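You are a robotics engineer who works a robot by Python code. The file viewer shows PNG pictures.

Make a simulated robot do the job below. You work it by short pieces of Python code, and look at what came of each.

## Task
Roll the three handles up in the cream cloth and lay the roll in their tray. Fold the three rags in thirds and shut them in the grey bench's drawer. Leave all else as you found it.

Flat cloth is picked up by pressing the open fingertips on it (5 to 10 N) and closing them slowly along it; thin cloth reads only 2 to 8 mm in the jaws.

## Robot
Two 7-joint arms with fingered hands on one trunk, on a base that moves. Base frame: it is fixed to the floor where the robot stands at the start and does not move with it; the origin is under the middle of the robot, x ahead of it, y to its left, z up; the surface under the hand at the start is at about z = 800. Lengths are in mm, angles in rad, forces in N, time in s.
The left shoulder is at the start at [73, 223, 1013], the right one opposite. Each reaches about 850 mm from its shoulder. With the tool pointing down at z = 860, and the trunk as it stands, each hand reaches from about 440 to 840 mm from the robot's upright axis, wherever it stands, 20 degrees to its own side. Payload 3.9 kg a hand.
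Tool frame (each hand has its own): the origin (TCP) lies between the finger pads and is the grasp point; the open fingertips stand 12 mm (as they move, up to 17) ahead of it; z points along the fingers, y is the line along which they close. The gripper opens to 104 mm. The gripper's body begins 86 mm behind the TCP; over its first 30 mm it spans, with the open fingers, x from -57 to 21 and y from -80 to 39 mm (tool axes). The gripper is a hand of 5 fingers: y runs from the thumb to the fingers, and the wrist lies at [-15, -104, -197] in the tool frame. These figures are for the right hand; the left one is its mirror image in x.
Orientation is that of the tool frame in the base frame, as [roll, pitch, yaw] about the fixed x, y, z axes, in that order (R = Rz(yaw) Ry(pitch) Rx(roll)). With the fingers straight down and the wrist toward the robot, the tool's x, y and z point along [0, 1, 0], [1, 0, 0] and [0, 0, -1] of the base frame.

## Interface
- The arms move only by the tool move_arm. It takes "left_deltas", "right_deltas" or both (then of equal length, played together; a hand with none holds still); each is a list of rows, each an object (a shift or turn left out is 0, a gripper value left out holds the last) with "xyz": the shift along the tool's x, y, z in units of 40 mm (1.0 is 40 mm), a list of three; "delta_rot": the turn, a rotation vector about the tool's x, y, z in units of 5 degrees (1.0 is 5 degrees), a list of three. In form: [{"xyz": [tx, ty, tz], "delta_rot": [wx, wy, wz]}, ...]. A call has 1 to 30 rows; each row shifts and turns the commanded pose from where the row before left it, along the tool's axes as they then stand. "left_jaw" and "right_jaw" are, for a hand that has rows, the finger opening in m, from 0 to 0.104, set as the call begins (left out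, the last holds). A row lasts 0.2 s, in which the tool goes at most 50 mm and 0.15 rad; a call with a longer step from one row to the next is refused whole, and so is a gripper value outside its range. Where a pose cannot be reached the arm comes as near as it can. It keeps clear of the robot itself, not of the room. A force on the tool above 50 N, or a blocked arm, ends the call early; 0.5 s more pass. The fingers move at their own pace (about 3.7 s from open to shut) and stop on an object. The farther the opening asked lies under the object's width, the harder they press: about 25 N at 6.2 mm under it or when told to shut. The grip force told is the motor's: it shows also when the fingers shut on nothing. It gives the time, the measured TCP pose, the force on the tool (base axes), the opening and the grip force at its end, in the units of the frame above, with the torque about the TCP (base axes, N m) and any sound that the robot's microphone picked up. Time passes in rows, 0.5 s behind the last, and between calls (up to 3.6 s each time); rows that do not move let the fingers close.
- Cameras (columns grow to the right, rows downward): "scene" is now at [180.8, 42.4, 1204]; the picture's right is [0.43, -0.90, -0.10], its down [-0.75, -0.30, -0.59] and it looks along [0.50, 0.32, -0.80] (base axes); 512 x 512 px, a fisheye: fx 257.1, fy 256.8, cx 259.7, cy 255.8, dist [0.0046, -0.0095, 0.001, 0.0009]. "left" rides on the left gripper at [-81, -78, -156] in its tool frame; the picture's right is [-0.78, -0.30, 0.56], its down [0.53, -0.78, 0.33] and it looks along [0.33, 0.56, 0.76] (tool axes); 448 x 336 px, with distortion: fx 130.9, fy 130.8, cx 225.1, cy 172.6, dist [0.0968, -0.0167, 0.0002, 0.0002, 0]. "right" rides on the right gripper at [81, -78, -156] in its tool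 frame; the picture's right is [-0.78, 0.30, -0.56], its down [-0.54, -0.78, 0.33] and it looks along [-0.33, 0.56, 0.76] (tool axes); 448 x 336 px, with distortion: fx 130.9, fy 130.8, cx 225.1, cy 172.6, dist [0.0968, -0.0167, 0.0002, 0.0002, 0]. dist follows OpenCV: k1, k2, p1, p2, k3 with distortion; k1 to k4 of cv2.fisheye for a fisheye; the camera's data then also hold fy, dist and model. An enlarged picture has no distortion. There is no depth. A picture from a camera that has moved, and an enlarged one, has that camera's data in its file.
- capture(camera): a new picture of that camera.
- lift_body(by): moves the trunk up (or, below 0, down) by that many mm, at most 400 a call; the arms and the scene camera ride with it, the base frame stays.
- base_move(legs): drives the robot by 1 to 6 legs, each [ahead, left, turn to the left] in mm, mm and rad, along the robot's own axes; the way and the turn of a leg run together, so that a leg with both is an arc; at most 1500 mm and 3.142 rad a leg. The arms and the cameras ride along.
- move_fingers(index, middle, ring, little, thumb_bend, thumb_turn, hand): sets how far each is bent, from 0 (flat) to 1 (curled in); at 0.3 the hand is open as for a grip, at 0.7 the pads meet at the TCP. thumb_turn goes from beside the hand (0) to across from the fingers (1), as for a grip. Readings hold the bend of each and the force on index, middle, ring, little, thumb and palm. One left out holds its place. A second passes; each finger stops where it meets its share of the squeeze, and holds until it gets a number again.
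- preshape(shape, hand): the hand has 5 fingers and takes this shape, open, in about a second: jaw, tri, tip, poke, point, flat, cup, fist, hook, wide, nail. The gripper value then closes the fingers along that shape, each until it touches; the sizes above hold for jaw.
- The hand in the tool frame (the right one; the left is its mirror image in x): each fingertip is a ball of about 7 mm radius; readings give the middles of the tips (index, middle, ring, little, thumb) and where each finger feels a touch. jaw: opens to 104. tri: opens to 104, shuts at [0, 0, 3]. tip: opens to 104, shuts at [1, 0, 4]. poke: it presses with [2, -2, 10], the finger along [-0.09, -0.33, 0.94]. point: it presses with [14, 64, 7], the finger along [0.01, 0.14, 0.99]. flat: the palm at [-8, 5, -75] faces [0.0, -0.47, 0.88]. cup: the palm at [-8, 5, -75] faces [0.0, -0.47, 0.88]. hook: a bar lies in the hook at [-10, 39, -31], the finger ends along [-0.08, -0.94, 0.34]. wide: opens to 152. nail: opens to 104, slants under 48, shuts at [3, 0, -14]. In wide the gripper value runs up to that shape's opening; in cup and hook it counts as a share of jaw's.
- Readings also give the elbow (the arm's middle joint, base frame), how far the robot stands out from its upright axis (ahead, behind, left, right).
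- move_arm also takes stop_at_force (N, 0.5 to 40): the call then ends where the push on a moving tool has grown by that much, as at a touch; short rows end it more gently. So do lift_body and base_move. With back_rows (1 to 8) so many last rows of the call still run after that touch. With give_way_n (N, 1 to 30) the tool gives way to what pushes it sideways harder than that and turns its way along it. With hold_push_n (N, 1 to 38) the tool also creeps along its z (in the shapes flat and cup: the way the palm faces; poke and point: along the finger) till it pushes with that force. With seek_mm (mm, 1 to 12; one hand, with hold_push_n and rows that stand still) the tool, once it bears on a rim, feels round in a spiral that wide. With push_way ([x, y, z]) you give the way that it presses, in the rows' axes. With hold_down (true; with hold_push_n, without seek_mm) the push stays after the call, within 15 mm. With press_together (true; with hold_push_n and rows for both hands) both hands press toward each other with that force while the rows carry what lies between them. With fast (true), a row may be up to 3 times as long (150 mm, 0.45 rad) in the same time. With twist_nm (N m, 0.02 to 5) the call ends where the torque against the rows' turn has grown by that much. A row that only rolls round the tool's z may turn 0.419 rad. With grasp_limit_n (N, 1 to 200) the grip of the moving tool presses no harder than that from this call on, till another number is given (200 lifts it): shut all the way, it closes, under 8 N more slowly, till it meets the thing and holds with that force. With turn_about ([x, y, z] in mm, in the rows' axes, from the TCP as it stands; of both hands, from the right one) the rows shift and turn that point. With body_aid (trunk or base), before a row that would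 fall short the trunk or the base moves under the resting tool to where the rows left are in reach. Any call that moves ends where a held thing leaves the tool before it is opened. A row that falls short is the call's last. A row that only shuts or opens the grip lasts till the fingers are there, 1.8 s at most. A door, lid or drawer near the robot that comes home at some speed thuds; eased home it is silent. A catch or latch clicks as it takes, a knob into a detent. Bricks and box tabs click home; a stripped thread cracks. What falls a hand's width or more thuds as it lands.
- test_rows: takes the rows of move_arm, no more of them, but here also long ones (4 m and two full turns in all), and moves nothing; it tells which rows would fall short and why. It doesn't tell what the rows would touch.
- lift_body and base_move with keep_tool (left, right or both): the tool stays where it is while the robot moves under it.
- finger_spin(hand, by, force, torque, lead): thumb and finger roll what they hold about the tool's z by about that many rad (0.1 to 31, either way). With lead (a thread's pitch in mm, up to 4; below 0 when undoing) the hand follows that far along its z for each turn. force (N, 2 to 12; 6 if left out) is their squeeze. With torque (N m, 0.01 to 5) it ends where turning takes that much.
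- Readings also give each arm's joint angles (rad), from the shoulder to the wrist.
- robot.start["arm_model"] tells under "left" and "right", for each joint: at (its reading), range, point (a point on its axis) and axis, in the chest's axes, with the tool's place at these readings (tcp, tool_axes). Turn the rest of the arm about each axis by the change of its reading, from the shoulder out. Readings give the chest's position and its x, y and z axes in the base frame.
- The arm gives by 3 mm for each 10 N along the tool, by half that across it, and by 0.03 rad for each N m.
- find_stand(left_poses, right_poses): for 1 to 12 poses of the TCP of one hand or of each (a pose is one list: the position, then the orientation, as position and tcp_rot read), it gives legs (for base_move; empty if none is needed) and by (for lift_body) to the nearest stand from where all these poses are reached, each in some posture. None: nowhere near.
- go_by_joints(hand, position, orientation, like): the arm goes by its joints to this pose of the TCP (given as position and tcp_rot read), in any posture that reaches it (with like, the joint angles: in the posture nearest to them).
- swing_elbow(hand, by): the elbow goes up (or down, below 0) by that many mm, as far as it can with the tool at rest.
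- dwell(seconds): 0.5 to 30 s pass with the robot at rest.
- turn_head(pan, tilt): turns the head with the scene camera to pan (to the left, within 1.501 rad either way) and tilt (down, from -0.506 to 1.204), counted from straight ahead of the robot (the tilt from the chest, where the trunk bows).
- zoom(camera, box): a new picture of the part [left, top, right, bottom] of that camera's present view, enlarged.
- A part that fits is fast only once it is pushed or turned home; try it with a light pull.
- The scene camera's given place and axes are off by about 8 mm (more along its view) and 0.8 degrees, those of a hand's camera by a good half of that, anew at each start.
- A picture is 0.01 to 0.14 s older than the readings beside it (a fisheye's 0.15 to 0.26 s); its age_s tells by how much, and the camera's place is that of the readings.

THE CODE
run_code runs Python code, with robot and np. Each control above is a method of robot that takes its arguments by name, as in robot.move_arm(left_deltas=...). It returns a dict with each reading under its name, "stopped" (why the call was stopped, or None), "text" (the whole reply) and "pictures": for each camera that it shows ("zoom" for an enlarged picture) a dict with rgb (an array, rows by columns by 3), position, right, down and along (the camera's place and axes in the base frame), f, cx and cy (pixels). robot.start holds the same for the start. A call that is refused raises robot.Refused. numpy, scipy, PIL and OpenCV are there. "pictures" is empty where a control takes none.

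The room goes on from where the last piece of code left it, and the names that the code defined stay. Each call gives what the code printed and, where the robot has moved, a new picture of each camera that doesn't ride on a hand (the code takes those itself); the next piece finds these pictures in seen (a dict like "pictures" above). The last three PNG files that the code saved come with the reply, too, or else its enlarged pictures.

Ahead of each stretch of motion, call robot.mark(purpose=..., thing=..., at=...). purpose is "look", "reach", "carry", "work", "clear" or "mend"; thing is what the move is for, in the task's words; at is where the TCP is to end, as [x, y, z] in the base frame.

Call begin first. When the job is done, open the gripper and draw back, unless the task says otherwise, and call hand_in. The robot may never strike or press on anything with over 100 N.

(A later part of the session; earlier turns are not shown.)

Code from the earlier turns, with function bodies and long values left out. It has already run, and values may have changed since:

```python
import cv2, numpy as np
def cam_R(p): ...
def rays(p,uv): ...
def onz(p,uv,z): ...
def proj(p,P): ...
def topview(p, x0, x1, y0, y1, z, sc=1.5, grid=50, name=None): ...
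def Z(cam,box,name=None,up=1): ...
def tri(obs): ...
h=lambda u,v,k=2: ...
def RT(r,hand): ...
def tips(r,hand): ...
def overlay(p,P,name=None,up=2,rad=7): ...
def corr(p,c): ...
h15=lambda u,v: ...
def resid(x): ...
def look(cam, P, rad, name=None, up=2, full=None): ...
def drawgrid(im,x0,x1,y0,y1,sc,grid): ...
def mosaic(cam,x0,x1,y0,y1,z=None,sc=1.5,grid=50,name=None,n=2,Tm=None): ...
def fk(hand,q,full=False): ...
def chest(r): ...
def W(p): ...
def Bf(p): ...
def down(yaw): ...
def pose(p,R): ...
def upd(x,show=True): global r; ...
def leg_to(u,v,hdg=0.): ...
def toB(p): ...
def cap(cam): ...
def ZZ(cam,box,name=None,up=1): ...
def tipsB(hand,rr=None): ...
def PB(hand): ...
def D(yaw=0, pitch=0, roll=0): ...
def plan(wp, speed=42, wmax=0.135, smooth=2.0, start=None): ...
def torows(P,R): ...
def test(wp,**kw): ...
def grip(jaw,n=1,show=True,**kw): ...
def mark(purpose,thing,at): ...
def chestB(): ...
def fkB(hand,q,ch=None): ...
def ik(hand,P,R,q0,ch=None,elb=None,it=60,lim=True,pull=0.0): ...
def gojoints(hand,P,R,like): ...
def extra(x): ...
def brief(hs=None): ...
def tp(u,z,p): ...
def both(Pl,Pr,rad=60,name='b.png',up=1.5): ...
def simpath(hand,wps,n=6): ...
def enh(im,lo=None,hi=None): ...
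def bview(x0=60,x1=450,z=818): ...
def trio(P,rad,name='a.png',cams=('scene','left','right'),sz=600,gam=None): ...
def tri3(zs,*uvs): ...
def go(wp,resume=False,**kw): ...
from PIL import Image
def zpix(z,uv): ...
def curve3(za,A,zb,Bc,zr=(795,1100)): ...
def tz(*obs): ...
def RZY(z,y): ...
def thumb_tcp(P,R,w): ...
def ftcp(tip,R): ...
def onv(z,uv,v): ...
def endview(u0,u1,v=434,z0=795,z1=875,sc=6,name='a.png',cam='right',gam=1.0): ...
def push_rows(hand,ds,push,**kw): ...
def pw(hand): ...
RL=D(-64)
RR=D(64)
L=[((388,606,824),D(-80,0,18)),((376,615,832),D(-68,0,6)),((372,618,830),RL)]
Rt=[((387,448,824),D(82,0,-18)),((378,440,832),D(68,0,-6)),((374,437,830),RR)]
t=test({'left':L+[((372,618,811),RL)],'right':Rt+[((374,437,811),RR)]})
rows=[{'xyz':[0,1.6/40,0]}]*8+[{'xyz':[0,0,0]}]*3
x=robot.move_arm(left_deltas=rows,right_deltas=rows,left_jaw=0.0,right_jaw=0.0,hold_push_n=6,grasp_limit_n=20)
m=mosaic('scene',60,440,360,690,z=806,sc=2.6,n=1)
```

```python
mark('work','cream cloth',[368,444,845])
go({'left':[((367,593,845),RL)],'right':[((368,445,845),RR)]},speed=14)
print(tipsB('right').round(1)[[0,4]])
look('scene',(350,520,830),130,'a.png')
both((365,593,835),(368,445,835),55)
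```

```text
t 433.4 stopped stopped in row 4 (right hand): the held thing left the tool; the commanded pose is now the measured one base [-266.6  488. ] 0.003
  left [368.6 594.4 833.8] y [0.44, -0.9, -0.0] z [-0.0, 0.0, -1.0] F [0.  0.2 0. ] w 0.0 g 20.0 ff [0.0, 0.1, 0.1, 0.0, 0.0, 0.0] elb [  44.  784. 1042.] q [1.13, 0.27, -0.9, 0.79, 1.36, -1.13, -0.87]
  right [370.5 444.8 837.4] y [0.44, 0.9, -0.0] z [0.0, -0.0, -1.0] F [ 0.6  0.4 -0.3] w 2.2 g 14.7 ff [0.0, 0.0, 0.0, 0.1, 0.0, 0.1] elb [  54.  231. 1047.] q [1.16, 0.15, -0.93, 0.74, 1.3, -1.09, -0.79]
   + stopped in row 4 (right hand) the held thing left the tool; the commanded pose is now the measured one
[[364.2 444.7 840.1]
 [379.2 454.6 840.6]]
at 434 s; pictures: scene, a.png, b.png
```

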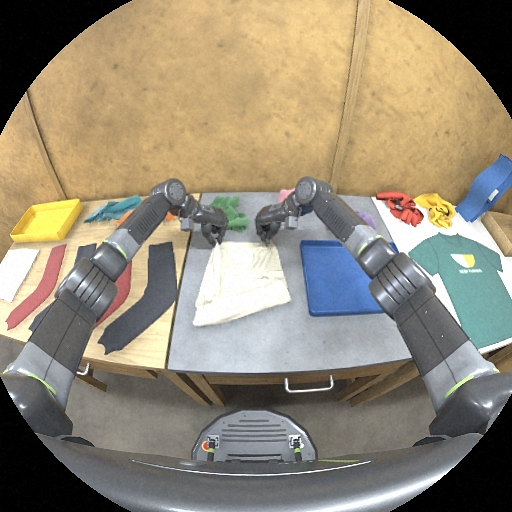

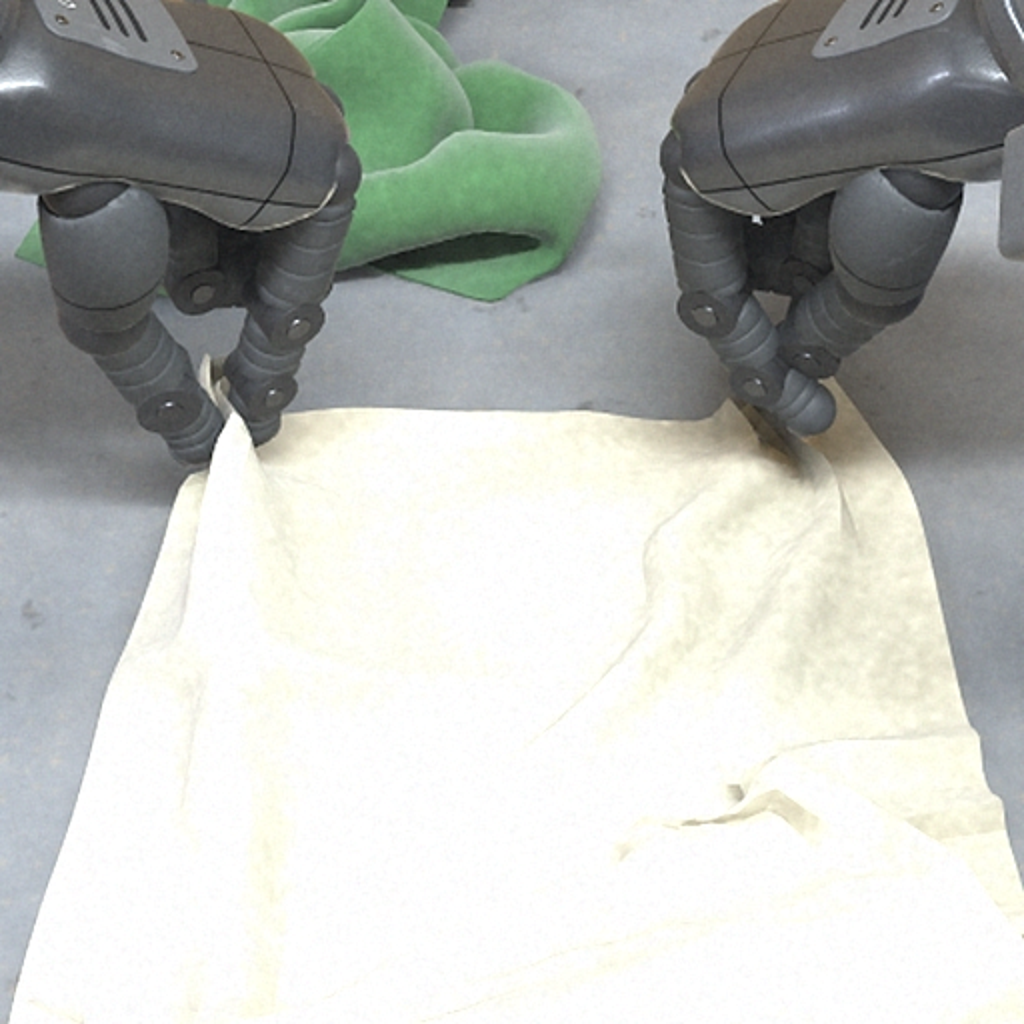

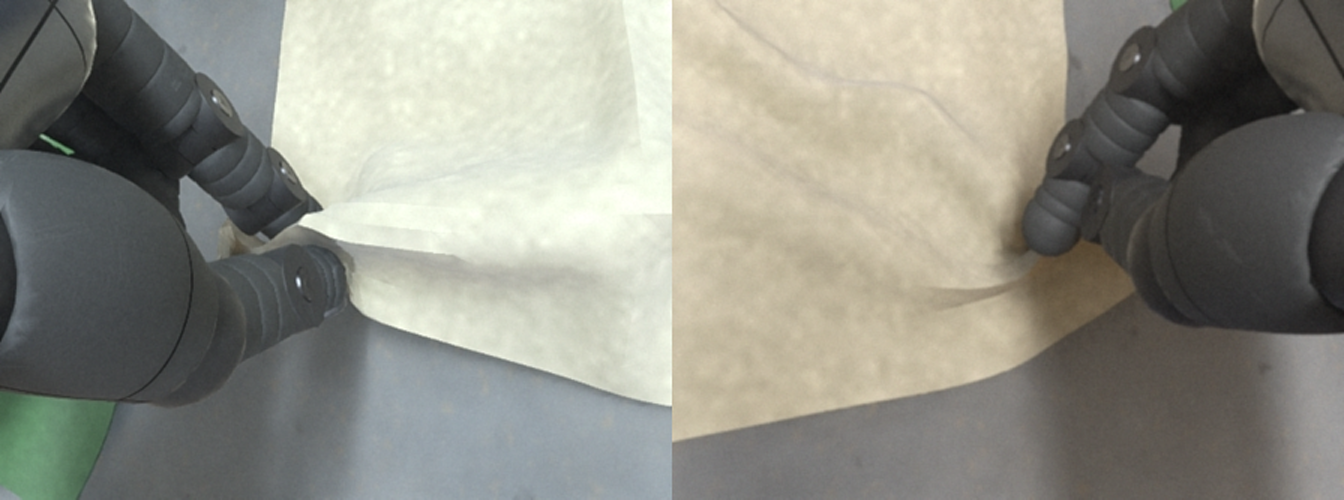

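```python
mark('mend','cream cloth',[372,442,813])
upd(robot.preshape(shape='jaw',hand='right'),False); brief()
z1=trio((372,440,810),50,'a.png',cams=('scene','right'),sz=650,gam=1.2)
m=mosaic('right',320,430,380,500,z=803,sc=5,n=1); b=drawgrid(m,320,430,380,500,5,10); Image.fromarray(b).save('b.png')
```

```text
t 434.4 stopped None base [-266.6  488. ] 0.003
  left [368.5 594.6 833.6] y [0.44, -0.9, -0.0] z [-0.0, 0.0, -1.0] F [ 0.   0.  -0.2] w 0.0 g 19.8 ff [0.0, 0.1, 0.0, 0.0, 0.0, 0.1] elb [  44.  784. 1042.] q [1.13, 0.27, -0.9, 0.79, 1.36, -1.13, -0.87]
  right [370.4 445.2 837.1] y [0.44, 0.9, -0.0] z [-0.0, -0.0, -1.0] F [ 0.6  0.4 -0.3] w 93.8 g 0.1 ff [0.0, 0.0, 0.0, 0.0, 0.0, 0.0] elb [  54.  231. 1047.] q [1.16, 0.15, -0.92, 0.74, 1.3, -1.09, -0.79]
offsets [   0  650 1524]
at 435 s; pictures: scene, a.png, b.png
```

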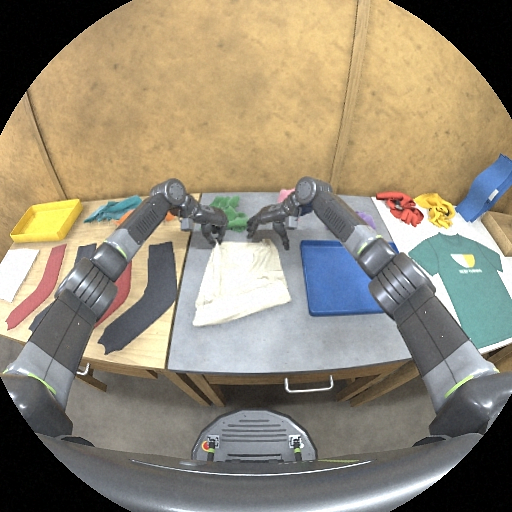

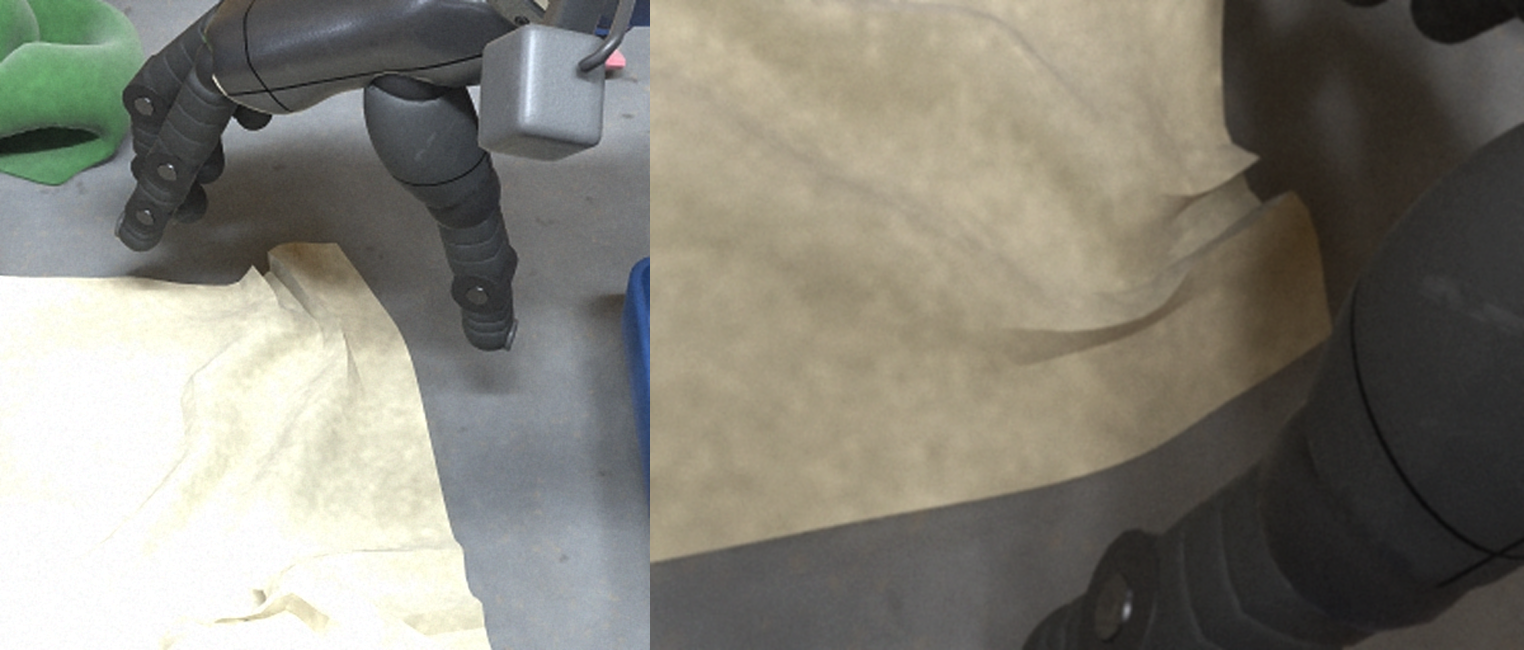

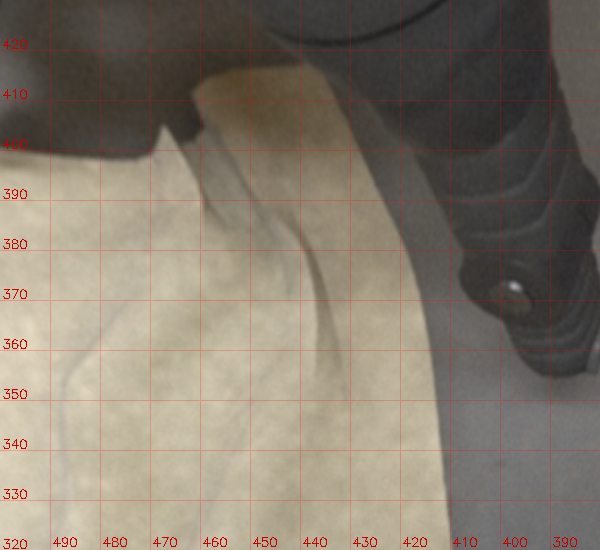

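```python
go({'right':[((378,450,817),RR)]},jaw={'right':46},speed=3,show=False)
grip({'right':46},n=4,hold_push_n=6,show=False)
rows=[{'xyz':[0,1.6/40,0]}]*8+[{'xyz':[0,0,0]}]*4
x=robot.move_arm(right_deltas=rows,right_jaw=0.0,hold_push_n=6,grasp_limit_n=18); upd(x,False); brief()
print(tipsB('right').round(1))
z1=trio((380,458,810),50,'a.png',cams=('scene','right'),sz=650,gam=1.2)
```

```text
t 442.1 stopped None base [-266.6  488. ] 0.003
  left [368.4 594.3 833.6] y [0.44, -0.9, -0.0] z [-0.0, 0.0, -1.0] F [ 0.  -0.6 -0.3] w 0.0 g 19.5 ff [0.0, 0.1, 0.0, 0.1, 0.0, 0.1] elb [  44.  783. 1042.] q [1.13, 0.27, -0.9, 0.78, 1.36, -1.13, -0.87]
  right [385.6 462.8 813.2] y [0.44, 0.9, 0.0] z [0.0, 0.0, -1.0] F [1.6 0.1 6.1] w 0.0 g 17.5 ff [0.0, 1.3, 0.0, 0.0, 0.1, 0.0] elb [  63.  282. 1064.] q [1.22, -0.01, -0.89, 0.4, 1.33, -1.02, -0.98]
[[380.6 469.2 809.1]
 [394.5 461.5 807.8]
 [409.3 450.1 812.5]
 [424.9 445.  826.2]
 [381.  453.9 809.5]]
offsets [   0  650 1524]
at 442 s; pictures: scene, a.png
```

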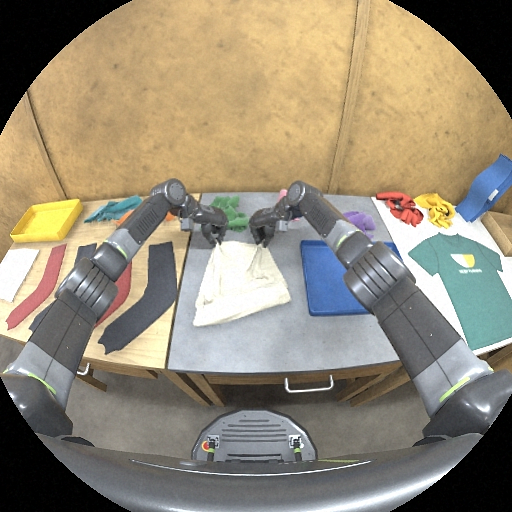

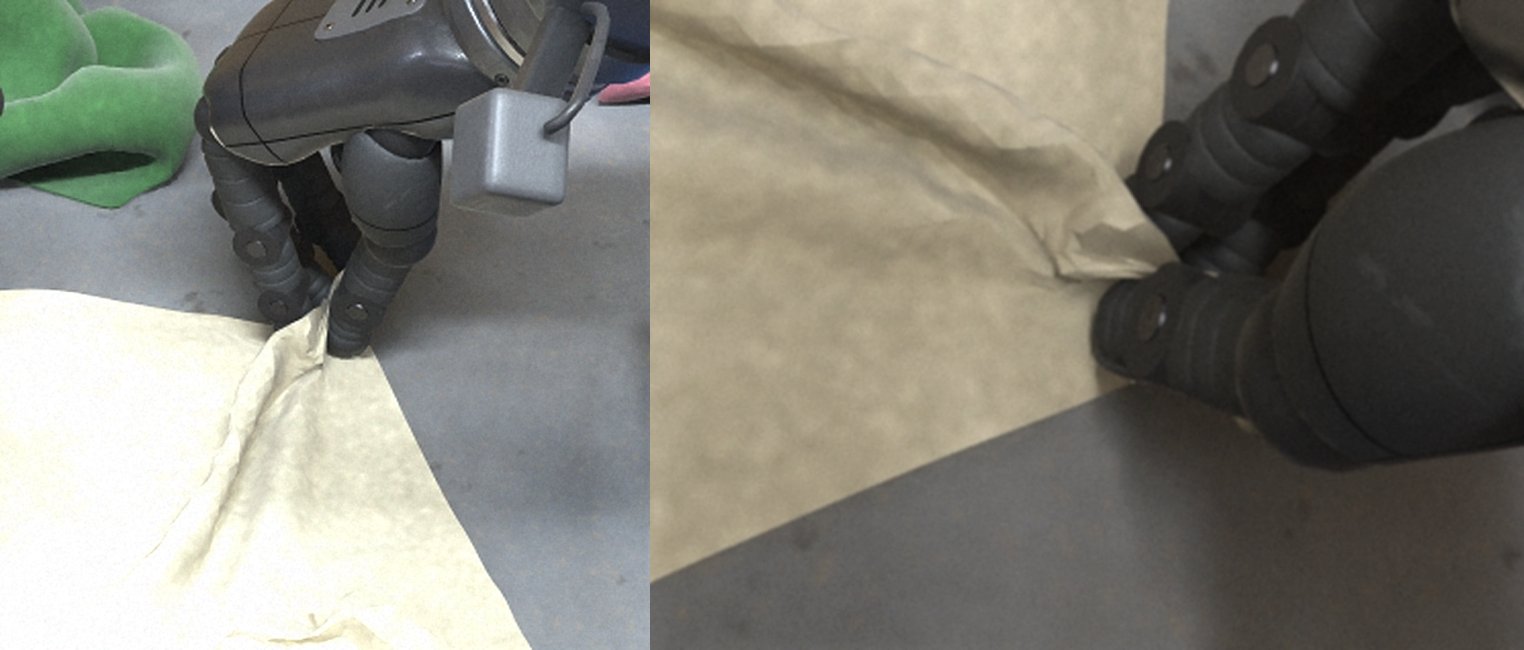

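```python
Cc=np.array([170,521.]); ff=np.array([.94,.342]); aa=np.array([-.342,.94])
def BP(s,a,z): return np.r_[Cc+s*ff+a*aa,z]
wp={'left':[((345,605,875),D(-64)),(BP(135,64,950),D(-66)),(BP(60,64,982),D(-70))],
    'right':[((370,482,868),D(70)),(BP(135,-64,950),D(85)),(BP(60,-64,982),D(98))]}
wp2={'left':[(BP(-20,64,975),D(-70)),(BP(-85,64,925),D(-70)),(BP(-110,64,865),D(-70)),(BP(-110,64,830),D(-70))],
     'right':[(BP(-20,-64,975),D(102)),(BP(-85,-64,925),D(104)),(BP(-110,-64,865),D(104)),(BP(-110,-64,830),D(104))]}
t=test({h:wp[h]+wp2[h] for h in wp})
if 'every row is in reach' in t['text']:
    mark('work','cream cloth',BP(60,-64,982))
    go(wp,speed=[22,30,28])
    look('scene',(180,520,860),170,'a.png',up=1.8)
    both((150,590,825),(205,450,825),90)
```

```text
15 rows: every row is in reach
left fingertips at the last pose, as now bent (base frame): [[478.0, 601.0, 826.0], [485.0, 611.0, 889.0], [498.0, 620.0, 896.0], [509.0, 627.0, 901.0], [474.0, 613.0, 826.0]]
right fingertips at the last pose, as now bent (base frame): [[526.0, 490.0, 822.0], [541.0, 496.0, 821.0], [560.0, 499.0, 825.0], [574.0, 508.0, 838.0], [538.0, 480.0, 822.0]]
t 445.1 stopped None base [-266.6  488. ] 0.003
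  left [204.1 601.4 982.5] y [0.34, -0.94, -0.0] z [0.0, 0.0, -1.0] F [ 0.3 -0.7 -0.2] w 0.0 g 20.1 ff [0.0, 0.1, 0.0, 0.0, 0.0, 0.0] elb [ -10.  904. 1056.] q [1.08, 0.68, -0.82, 1.79, 1.43, -1.41, -0.31]
  right [246.3 480.2 977.4] y [-0.14, 0.99, -0.0] z [0.0, -0.0, -1.0] F [ 0.3  0.5 -0.6] w 0.0 g 18.1 ff [0.0, 0.0, 0.1, 0.1, 0.0, 0.0] elb [  58.  196. 1068.] q [1.22, 0.26, -0.87, 1.27, 1.5, -1.56, -0.85]
at 445 s; pictures: scene, a.png, b.png
```

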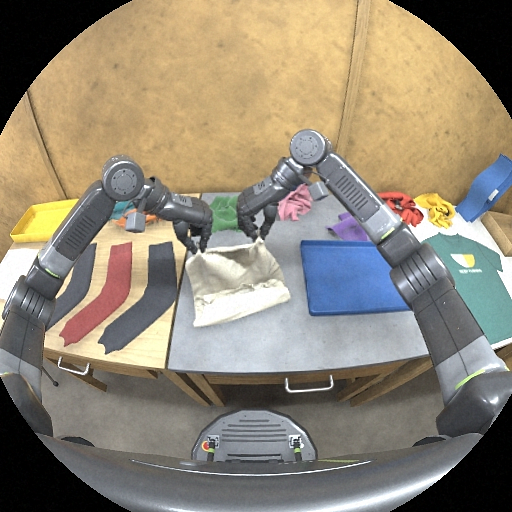

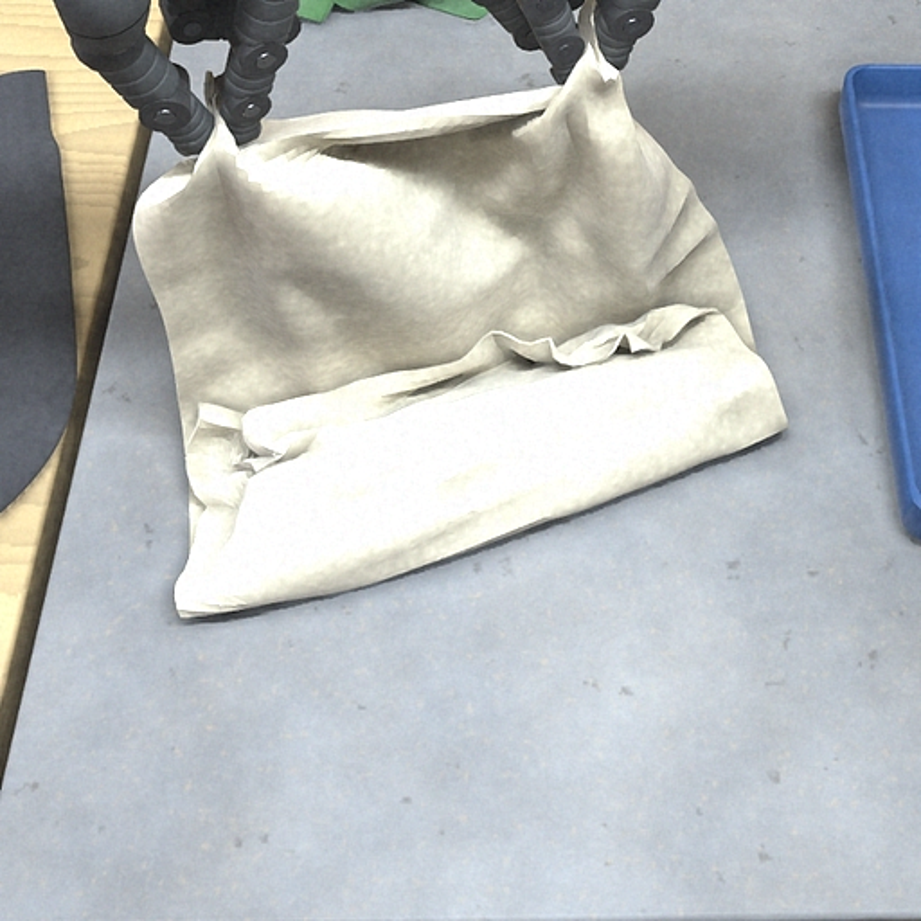

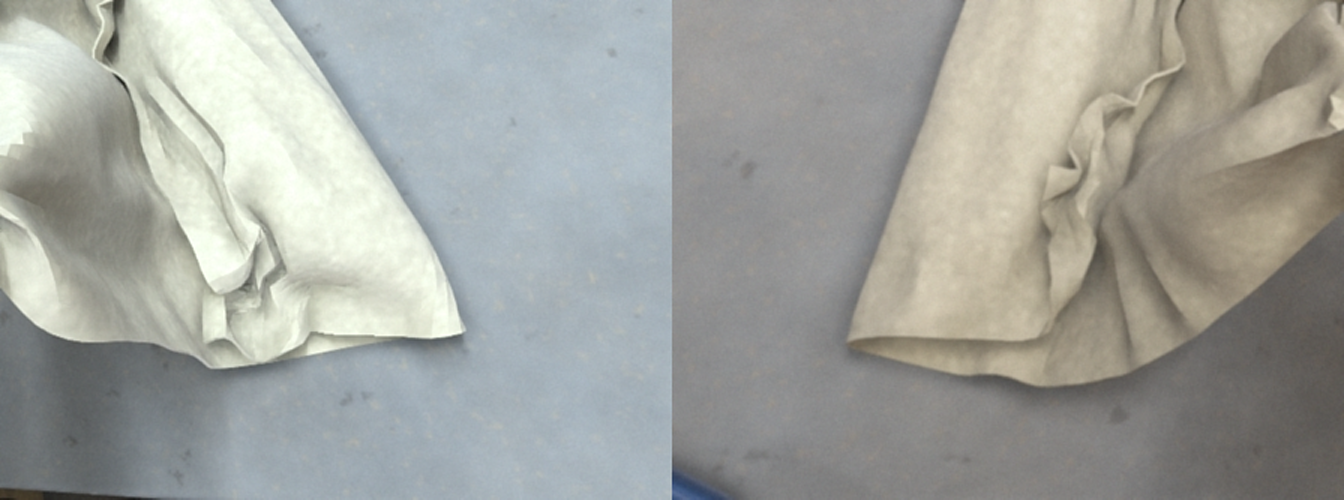

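```python
wp2={'left':[(BP(-20,63,975),D(-70)),(BP(-85,63,925),D(-70)),(BP(-108,63,865),D(-70))],
     'right':[(BP(-20,-63,975),D(102)),(BP(-85,-63,925),D(104)),(BP(-108,-63,865),D(104))]}
mark('work','cream cloth',BP(-110,-63,830))
go(wp2,speed=[32,30,20])
look('scene',(130,510,840),170,'a.png',up=1.8)
both((130,580,825),(175,440,825),90)
```

```text
t 448.7 stopped None base [-266.6  488. ] 0.003
  left [ 47.  543.2 864.8] y [0.34, -0.94, -0.0] z [-0.0, 0.0, -1.0] F [ 0.2 -0.1  0.1] w 0.0 g 20.2 ff [0.0, 0.0, 0.0, 0.0, 0.0, 0.0] elb [-80. 920. 986.] q [0.71, 0.74, -1.0, 2.28, 0.98, -1.22, 0.04]
  right [ 89.5 424.6 865.7] y [-0.24, 0.97, 0.0] z [-0.0, 0.0, -1.0] F [0.7 0.7 0. ] w 0.0 g 17.8 ff [0.1, 0.1, 0.1, 0.0, 0.0, 0.0] elb [-45.  92. 982.] q [0.79, 0.6, -0.89, 1.92, 1.44, -1.42, -0.78]
at 449 s; pictures: scene, a.png, b.png
```

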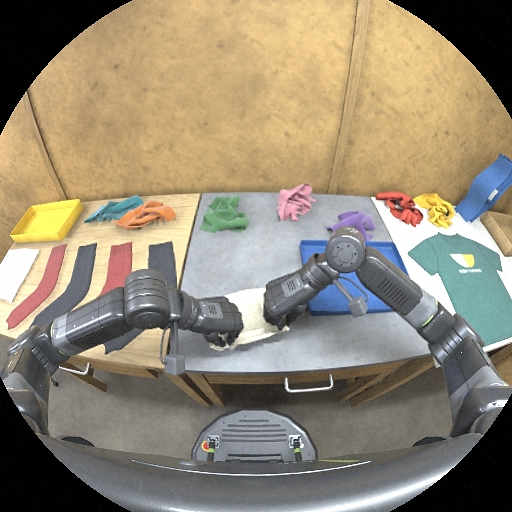

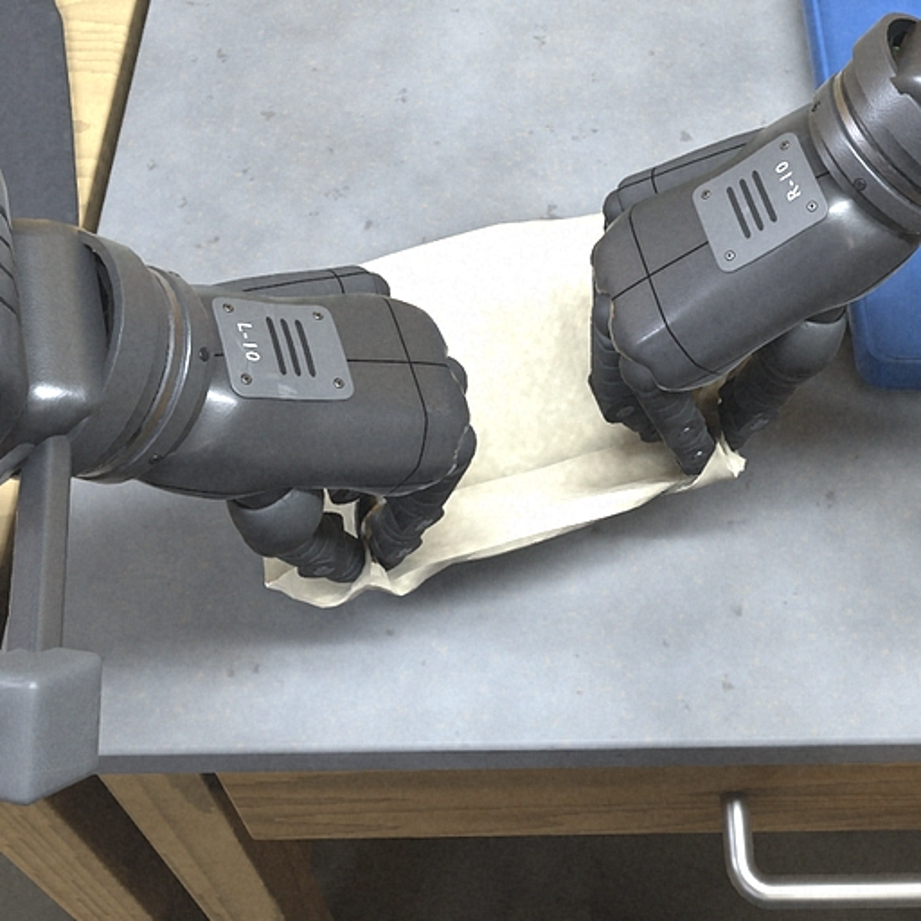

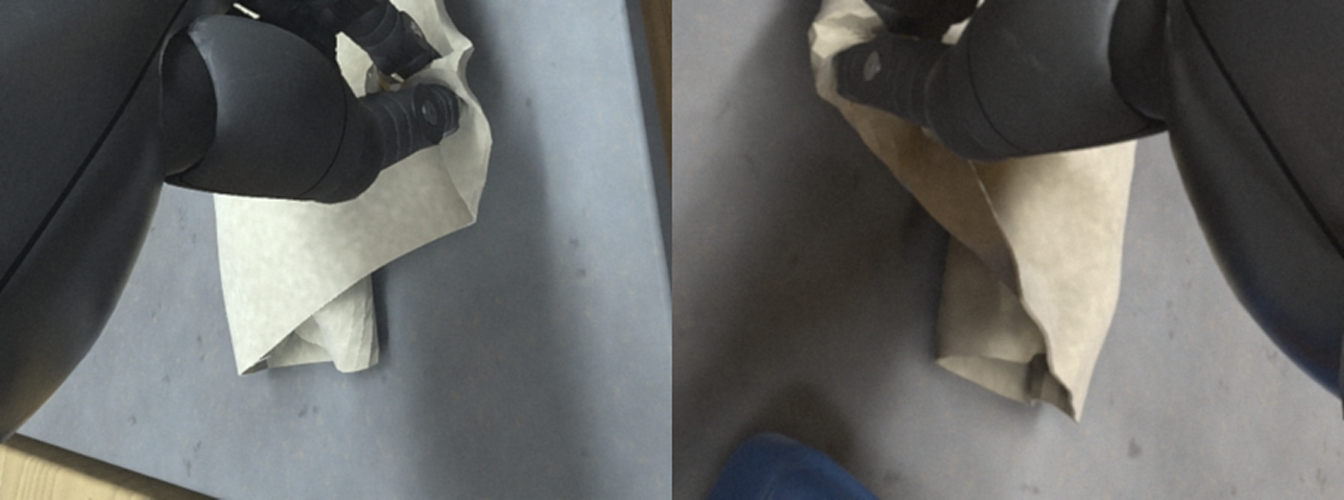

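```python
ims=[]
for cam,z in [('left',808),('right',808),('scene',825)]:
    m=mosaic(cam,20,260,360,670,z=z,sc=1.8,n=1); ims.append(drawgrid(m,20,260,360,670,1.8,25))
Image.fromarray(np.hstack(ims)).save('a.png')
```

```text
at 449 s; pictures: a.png
```

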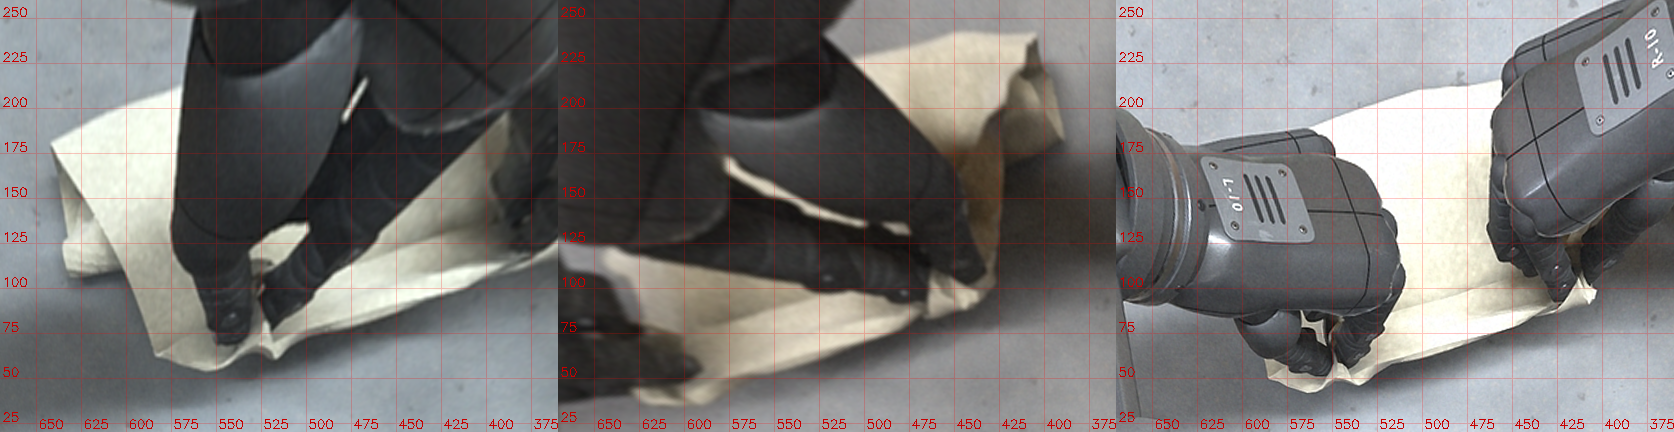

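```python
go({'left':[(BP(-108,63,845),D(-70)),(BP(-103,63,826),D(-70))],'right':[(BP(-107,-63,845),D(104)),(BP(-102,-63,826),D(104))]},speed=14,show=False)
mark('clear','cream cloth',BP(-120,-90,890))
go({'left':[(BP(-108,67,827),D(-70))],'right':[(BP(-107,-67,827),D(104))]},jaw=30,speed=3,still=1,show=False)
go({'left':[(BP(-116,75,850),D(-70)),(BP(-100,130,890),D(-70)),(BP(-50,200,900),D(-72))],'right':[(BP(-115,-75,850),D(102)),(BP(-105,-110,890),D(85)),(BP(-60,-150,905),D(60))]},speed=[18,34,38],resume=True)
m=mosaic('scene',10,280,360,690,z=815,sc=3,n=1); Image.fromarray(drawgrid((255*(m/255.)**2.5).astype(np.uint8),10,280,360,690,3,25)).save('a.png')
both((130,560,825),(160,480,825),130)
```

```text
t 455.5 stopped None base [-266.6  488. ] 0.003
  left [ 55.1 691.9 899.9] y [0.31, -0.95, 0.0] z [-0.0, -0.0, -1.0] F [ 0.2 -0.  -0.2] w 31.7 g 0.1 ff [0.1, 0.1, 0.0, 0.0, 0.0, 0.1] elb [-169. 1018. 1092.] q [0.64, 1.26, -0.79, 2.26, 1.54, -1.01, -0.45]
  right [165.  360.  905.6] y [0.5, 0.87, -0.0] z [-0.01, -0.0, -1.0] F [ 0.2 -0.1 -0.7] w 30.7 g 0.1 ff [0.0, 0.2, 0.0, 0.1, 0.0, 0.0] elb [ -67.   52. 1002.] q [0.77, 0.75, -0.73, 1.98, 1.19, -1.31, -0.15]
at 456 s; pictures: scene, a.png, b.png
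```

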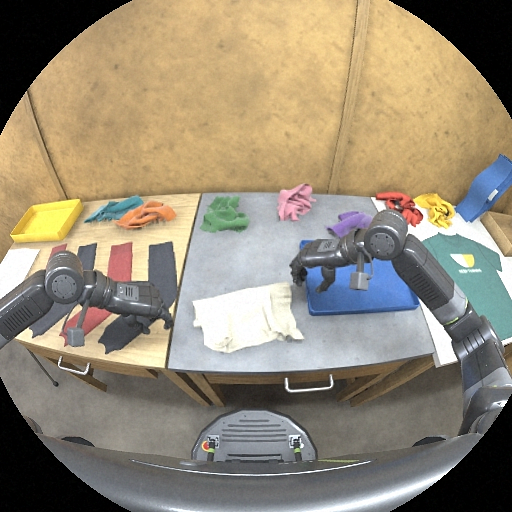

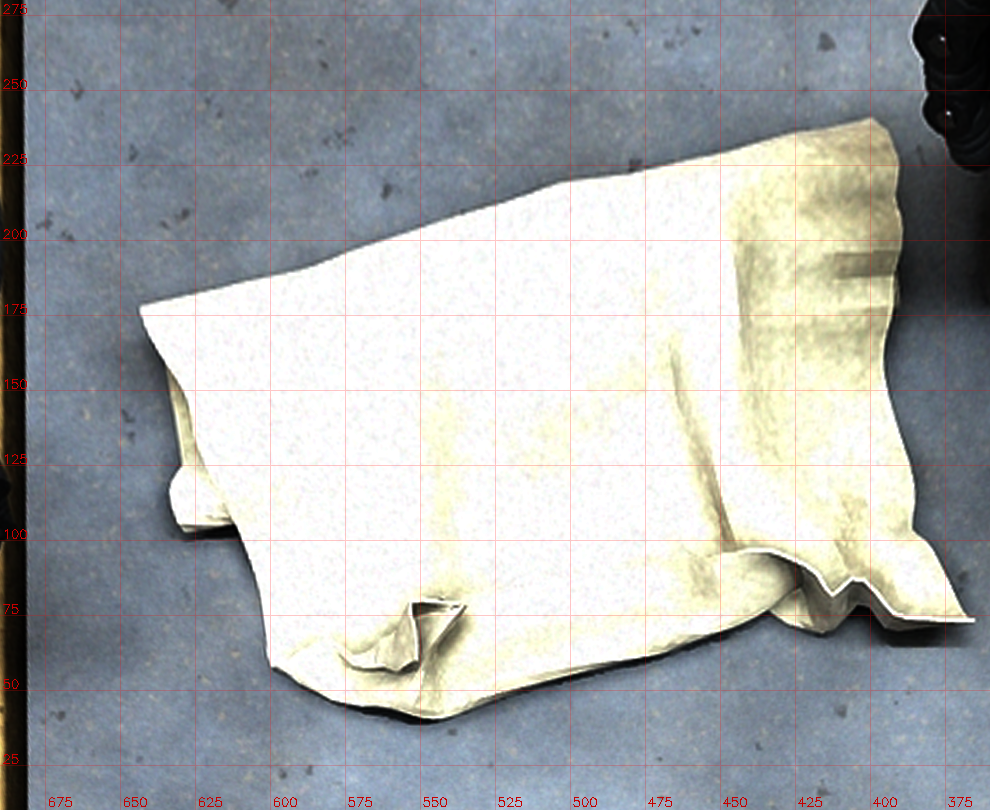

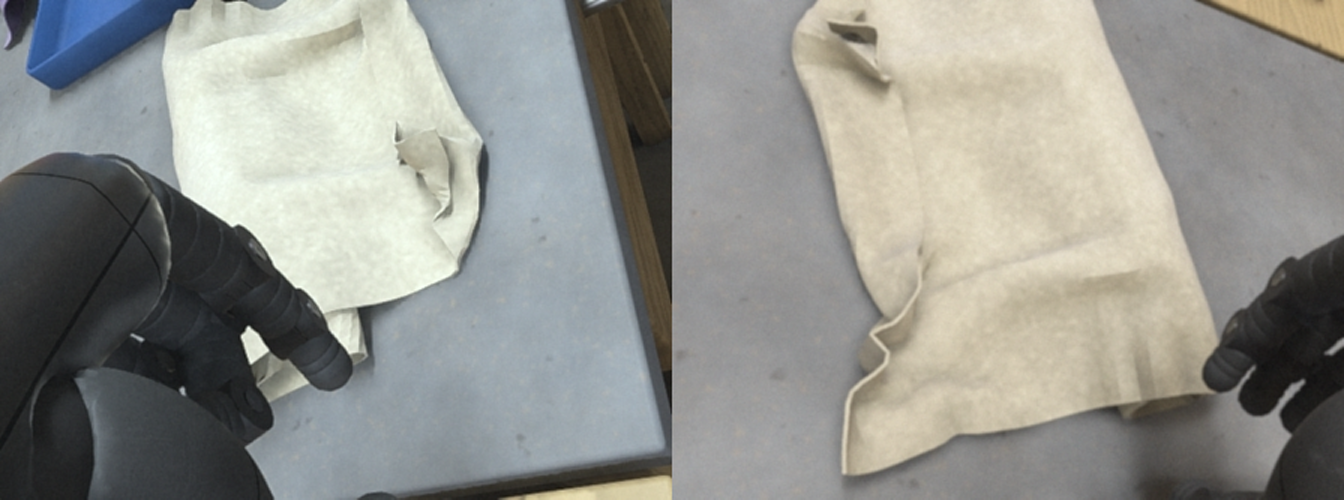

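```python
ya=16.5; ff=np.array([np.cos(np.radians(ya)),np.sin(np.radians(ya))]); aa=np.array([-ff[1],ff[0]]); Cc=np.array([165.5,517.5])
Rg=D(ya,25); w=74
Rt=[((150,440,905),D(38,13)),(thumb_tcp(BP(-46,-3,868),Rg,w),Rg),(thumb_tcp(BP(-42,0,835),Rg,w),Rg)]
Pg=thumb_tcp(BP(-41,0,809.5),Rg,w); print(Pg)
Rend=[(Pg,Rg),(Pg+[0,0,60],Rg),((215,360,915),D(8,0)),((262,200,900),D(0,-30)),((262,183,870),D(0,-38)),((240,183,833),D(0,-38))]
t=test({'right':Rt+Rend})
if 'every row is in reach' in t['text']:
    mark('reach','roll',Pg)
    go({'right':Rt},jaw=w,speed=[40,34,18])
    print(tipsB('right').round(1))
    z1=trio((160,515,830),90,'a.png',cams=('scene','left'),sz=650,gam=1.6)
    look('right',(160,530,830),80,'b.png')
```

```text
[164.3 517.1 830.8]
22 rows: every row is in reach
right fingertips at the last pose, as now bent (base frame): [[732.0, 280.0, 817.0], [734.0, 263.0, 817.0], [739.0, 248.0, 819.0], [750.0, 233.0, 828.0], [698.0, 270.0, 845.0]]
t 458.9 stopped None base [-266.6  488. ] 0.003
  left [ 54.4 692.3 900. ] y [0.31, -0.95, 0.0] z [-0.0, -0.0, -1.0] F [-0.  -0.1 -0.2] w 31.7 g 0.2 ff [0.1, 0.1, 0.0, 0.0, 0.1, 0.1] elb [-169. 1018. 1092.] q [0.64, 1.26, -0.79, 2.26, 1.54, -1.01, -0.44]
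  right [164.  516.7 855.6] y [0.87, 0.26, 0.42] z [0.4, 0.11, -0.91] F [ 0.2  0.2 -0.8] w 73.9 g 0.0 ff [0.0, 0.0, 0.0, 0.0, 0.0, 0.0] elb [-127.  199.  879.] q [0.38, 0.25, -0.97, 2.06, -0.31, -1.25, 0.8]
[[202.5 535.  870.4]
 [206.8 518.2 870.6]
 [209.5 502.5 874. ]
 [210.  487.  886.9]
 [126.2 504.4 833.5]]
offsets [   0  650 1524]
at 459 s; pictures: scene, a.png, b.png
```

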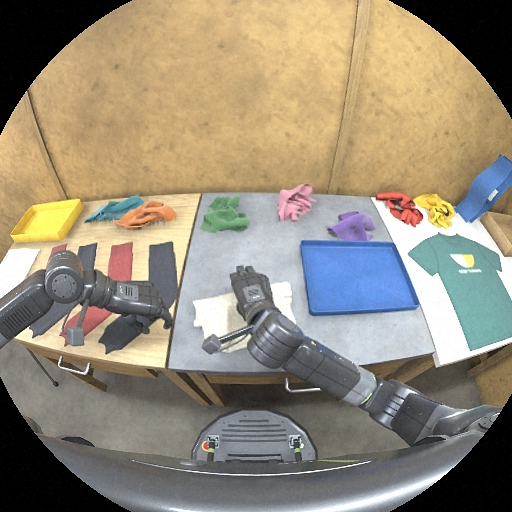

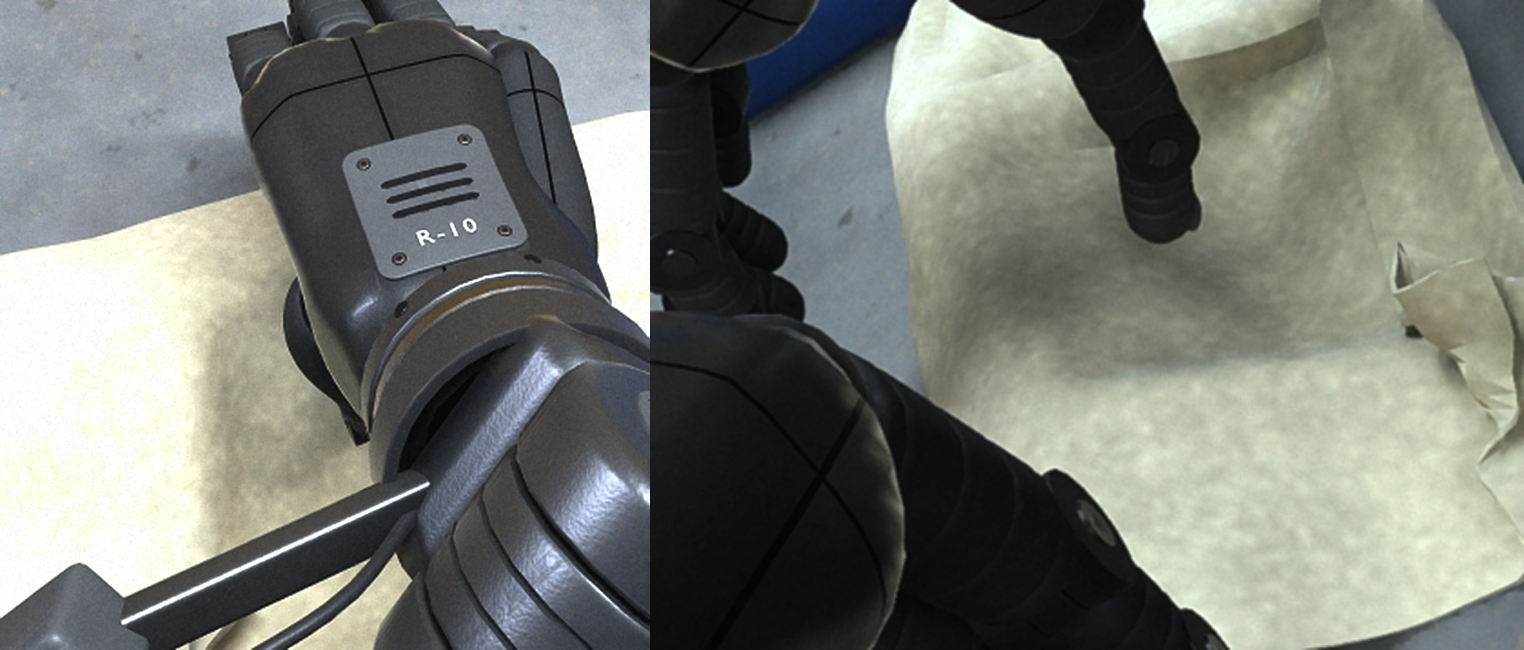

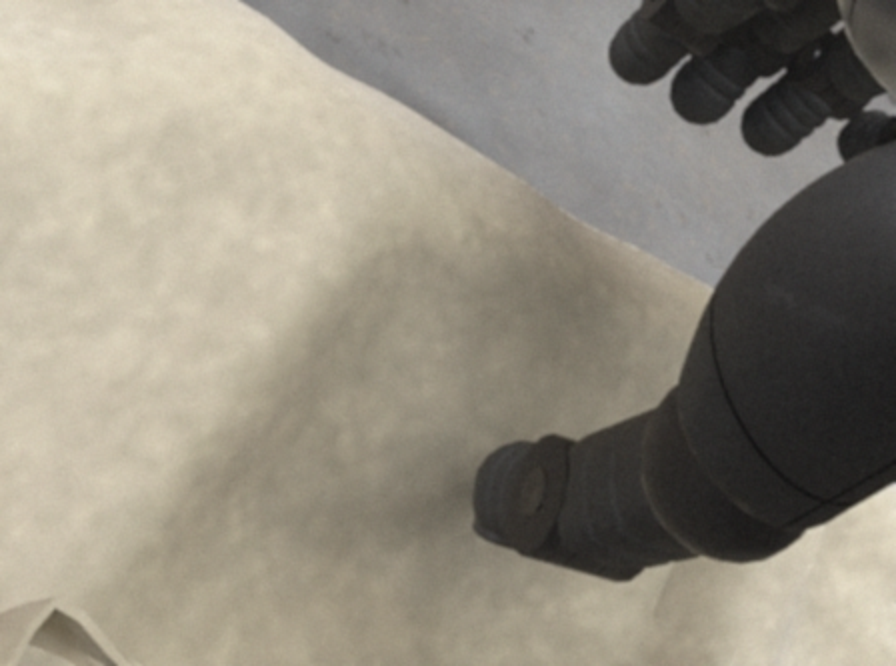

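```python
go({'right':[(Pg+[0,0,1],Rg)]},speed=5,stop_at_force=3.0)
print(tipsB('right').round(1))
z1=trio((160,515,825),70,'a.png',cams=('left','right'),sz=600,gam=1.3)
```

```text
t 460.7 stopped None base [-266.6  488. ] 0.003
  left [ 54.3 692.3 900.1] y [0.31, -0.95, 0.0] z [-0.0, -0.0, -1.0] F [-0.1  0.  -0.2] w 31.7 g 0.0 ff [0.0, 0.0, 0.0, 0.0, 0.1, 0.1] elb [-169. 1018. 1092.] q [0.64, 1.26, -0.79, 2.26, 1.54, -1.01, -0.44]
  right [164.5 517.8 832. ] y [0.87, 0.26, 0.43] z [0.41, 0.13, -0.9] F [-0.7  0.2  1. ] w 73.9 g 0.1 ff [0.0, 0.1, 0.0, 0.0, 0.0, 0.1] elb [-139.  195.  875.] q [0.34, 0.26, -0.98, 2.01, -0.36, -1.16, 0.85]
[[203.  535.9 847.4]
 [207.2 519.1 847.4]
 [209.9 503.4 850.5]
 [210.3 487.7 863.2]
 [127.  505.9 809.4]]
offsets [   0  807 1614]
at 461 s; pictures: scene, a.png
```

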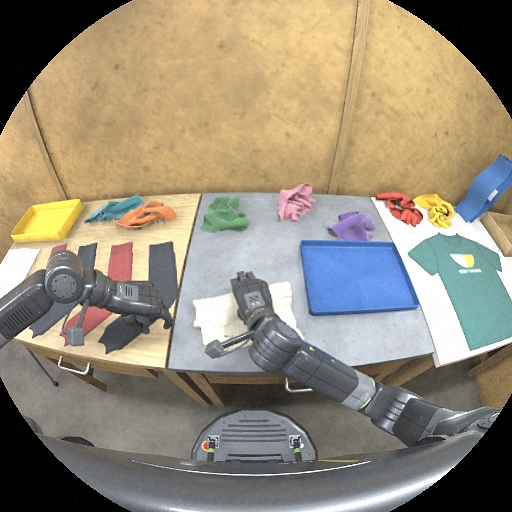

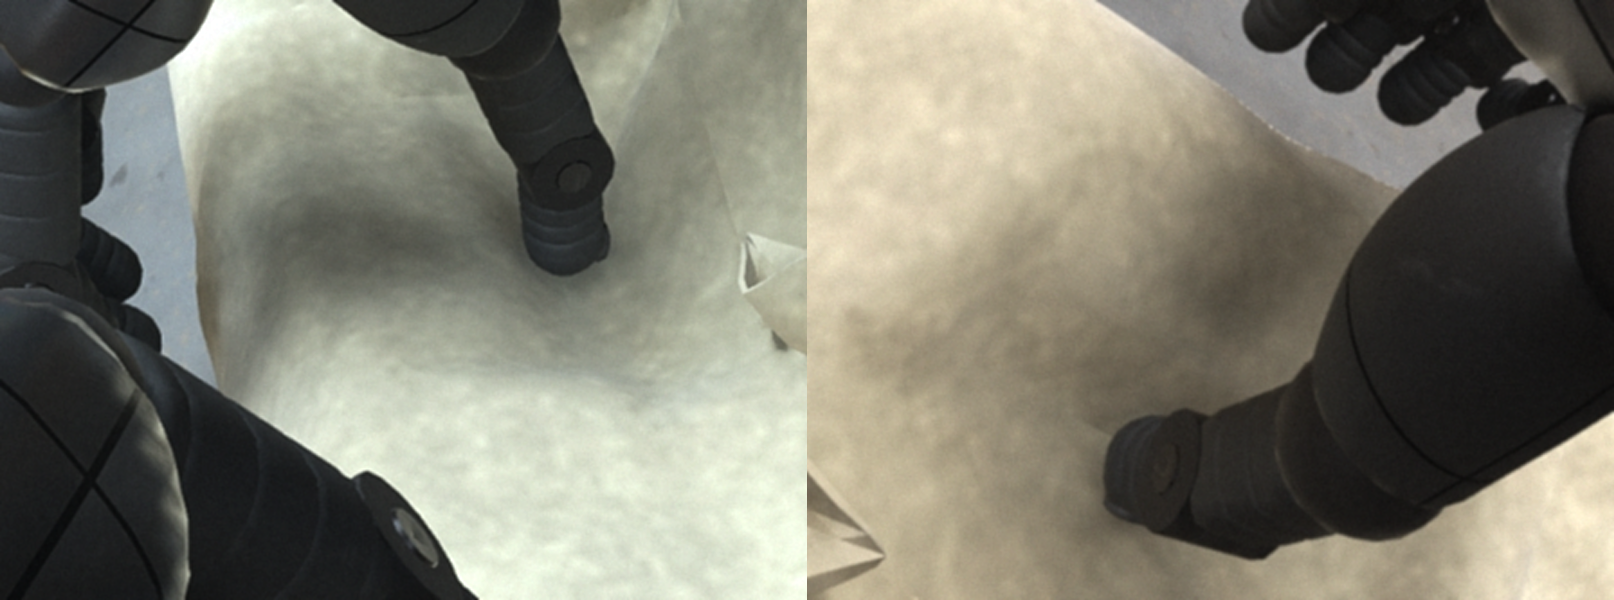

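```python
P0,R0_=PB('right')
mark('reach','roll',P0-5*R0_[:,1]-[0,0,2.5])
go({'right':[(P0-5*R0_[:,1]-[0,0,2.5],Rg)]},speed=1.3,jaw=0,still=4,grasp_limit_n=14)
print(tipsB('right').round(1))
z1=trio((160,515,825),90,'a.png',cams=('left','right'),sz=600,gam=1.3)
```

```text
t 465.6 stopped None base [-266.6  488. ] 0.003
  left [ 54.  692.3 900.2] y [0.31, -0.95, 0.0] z [-0.0, -0.0, -1.0] F [-0.1 -0.1 -0.1] w 31.7 g 0.0 ff [0.0, 0.1, 0.0, 0.1, 0.0, 0.1] elb [-169. 1018. 1092.] q [0.64, 1.26, -0.79, 2.26, 1.54, -1.01, -0.44]
  right [161.8 516.4 835. ] y [0.87, 0.25, 0.43] z [0.41, 0.12, -0.9] F [ 4.2  0.3 11.5] w 34.9 g 14.0 ff [0.0, 0.1, 0.1, 0.1, 0.1, 0.0] elb [-140.  195.  874.] q [0.33, 0.26, -0.98, 2.02, -0.37, -1.17, 0.84]
   + left_mean force [-0.07, -0.07, -0.15]
   + right_mean force [4.01, 0.82, 11.52]
[[177.6 529.3 839. ]
 [183.3 511.5 839.5]
 [184.7 495.4 842.1]
 [206.4 484.2 864.1]
 [129.3 507.1 815.2]]
offsets [   0  807 1614]
at 466 s; pictures: scene, a.png
```

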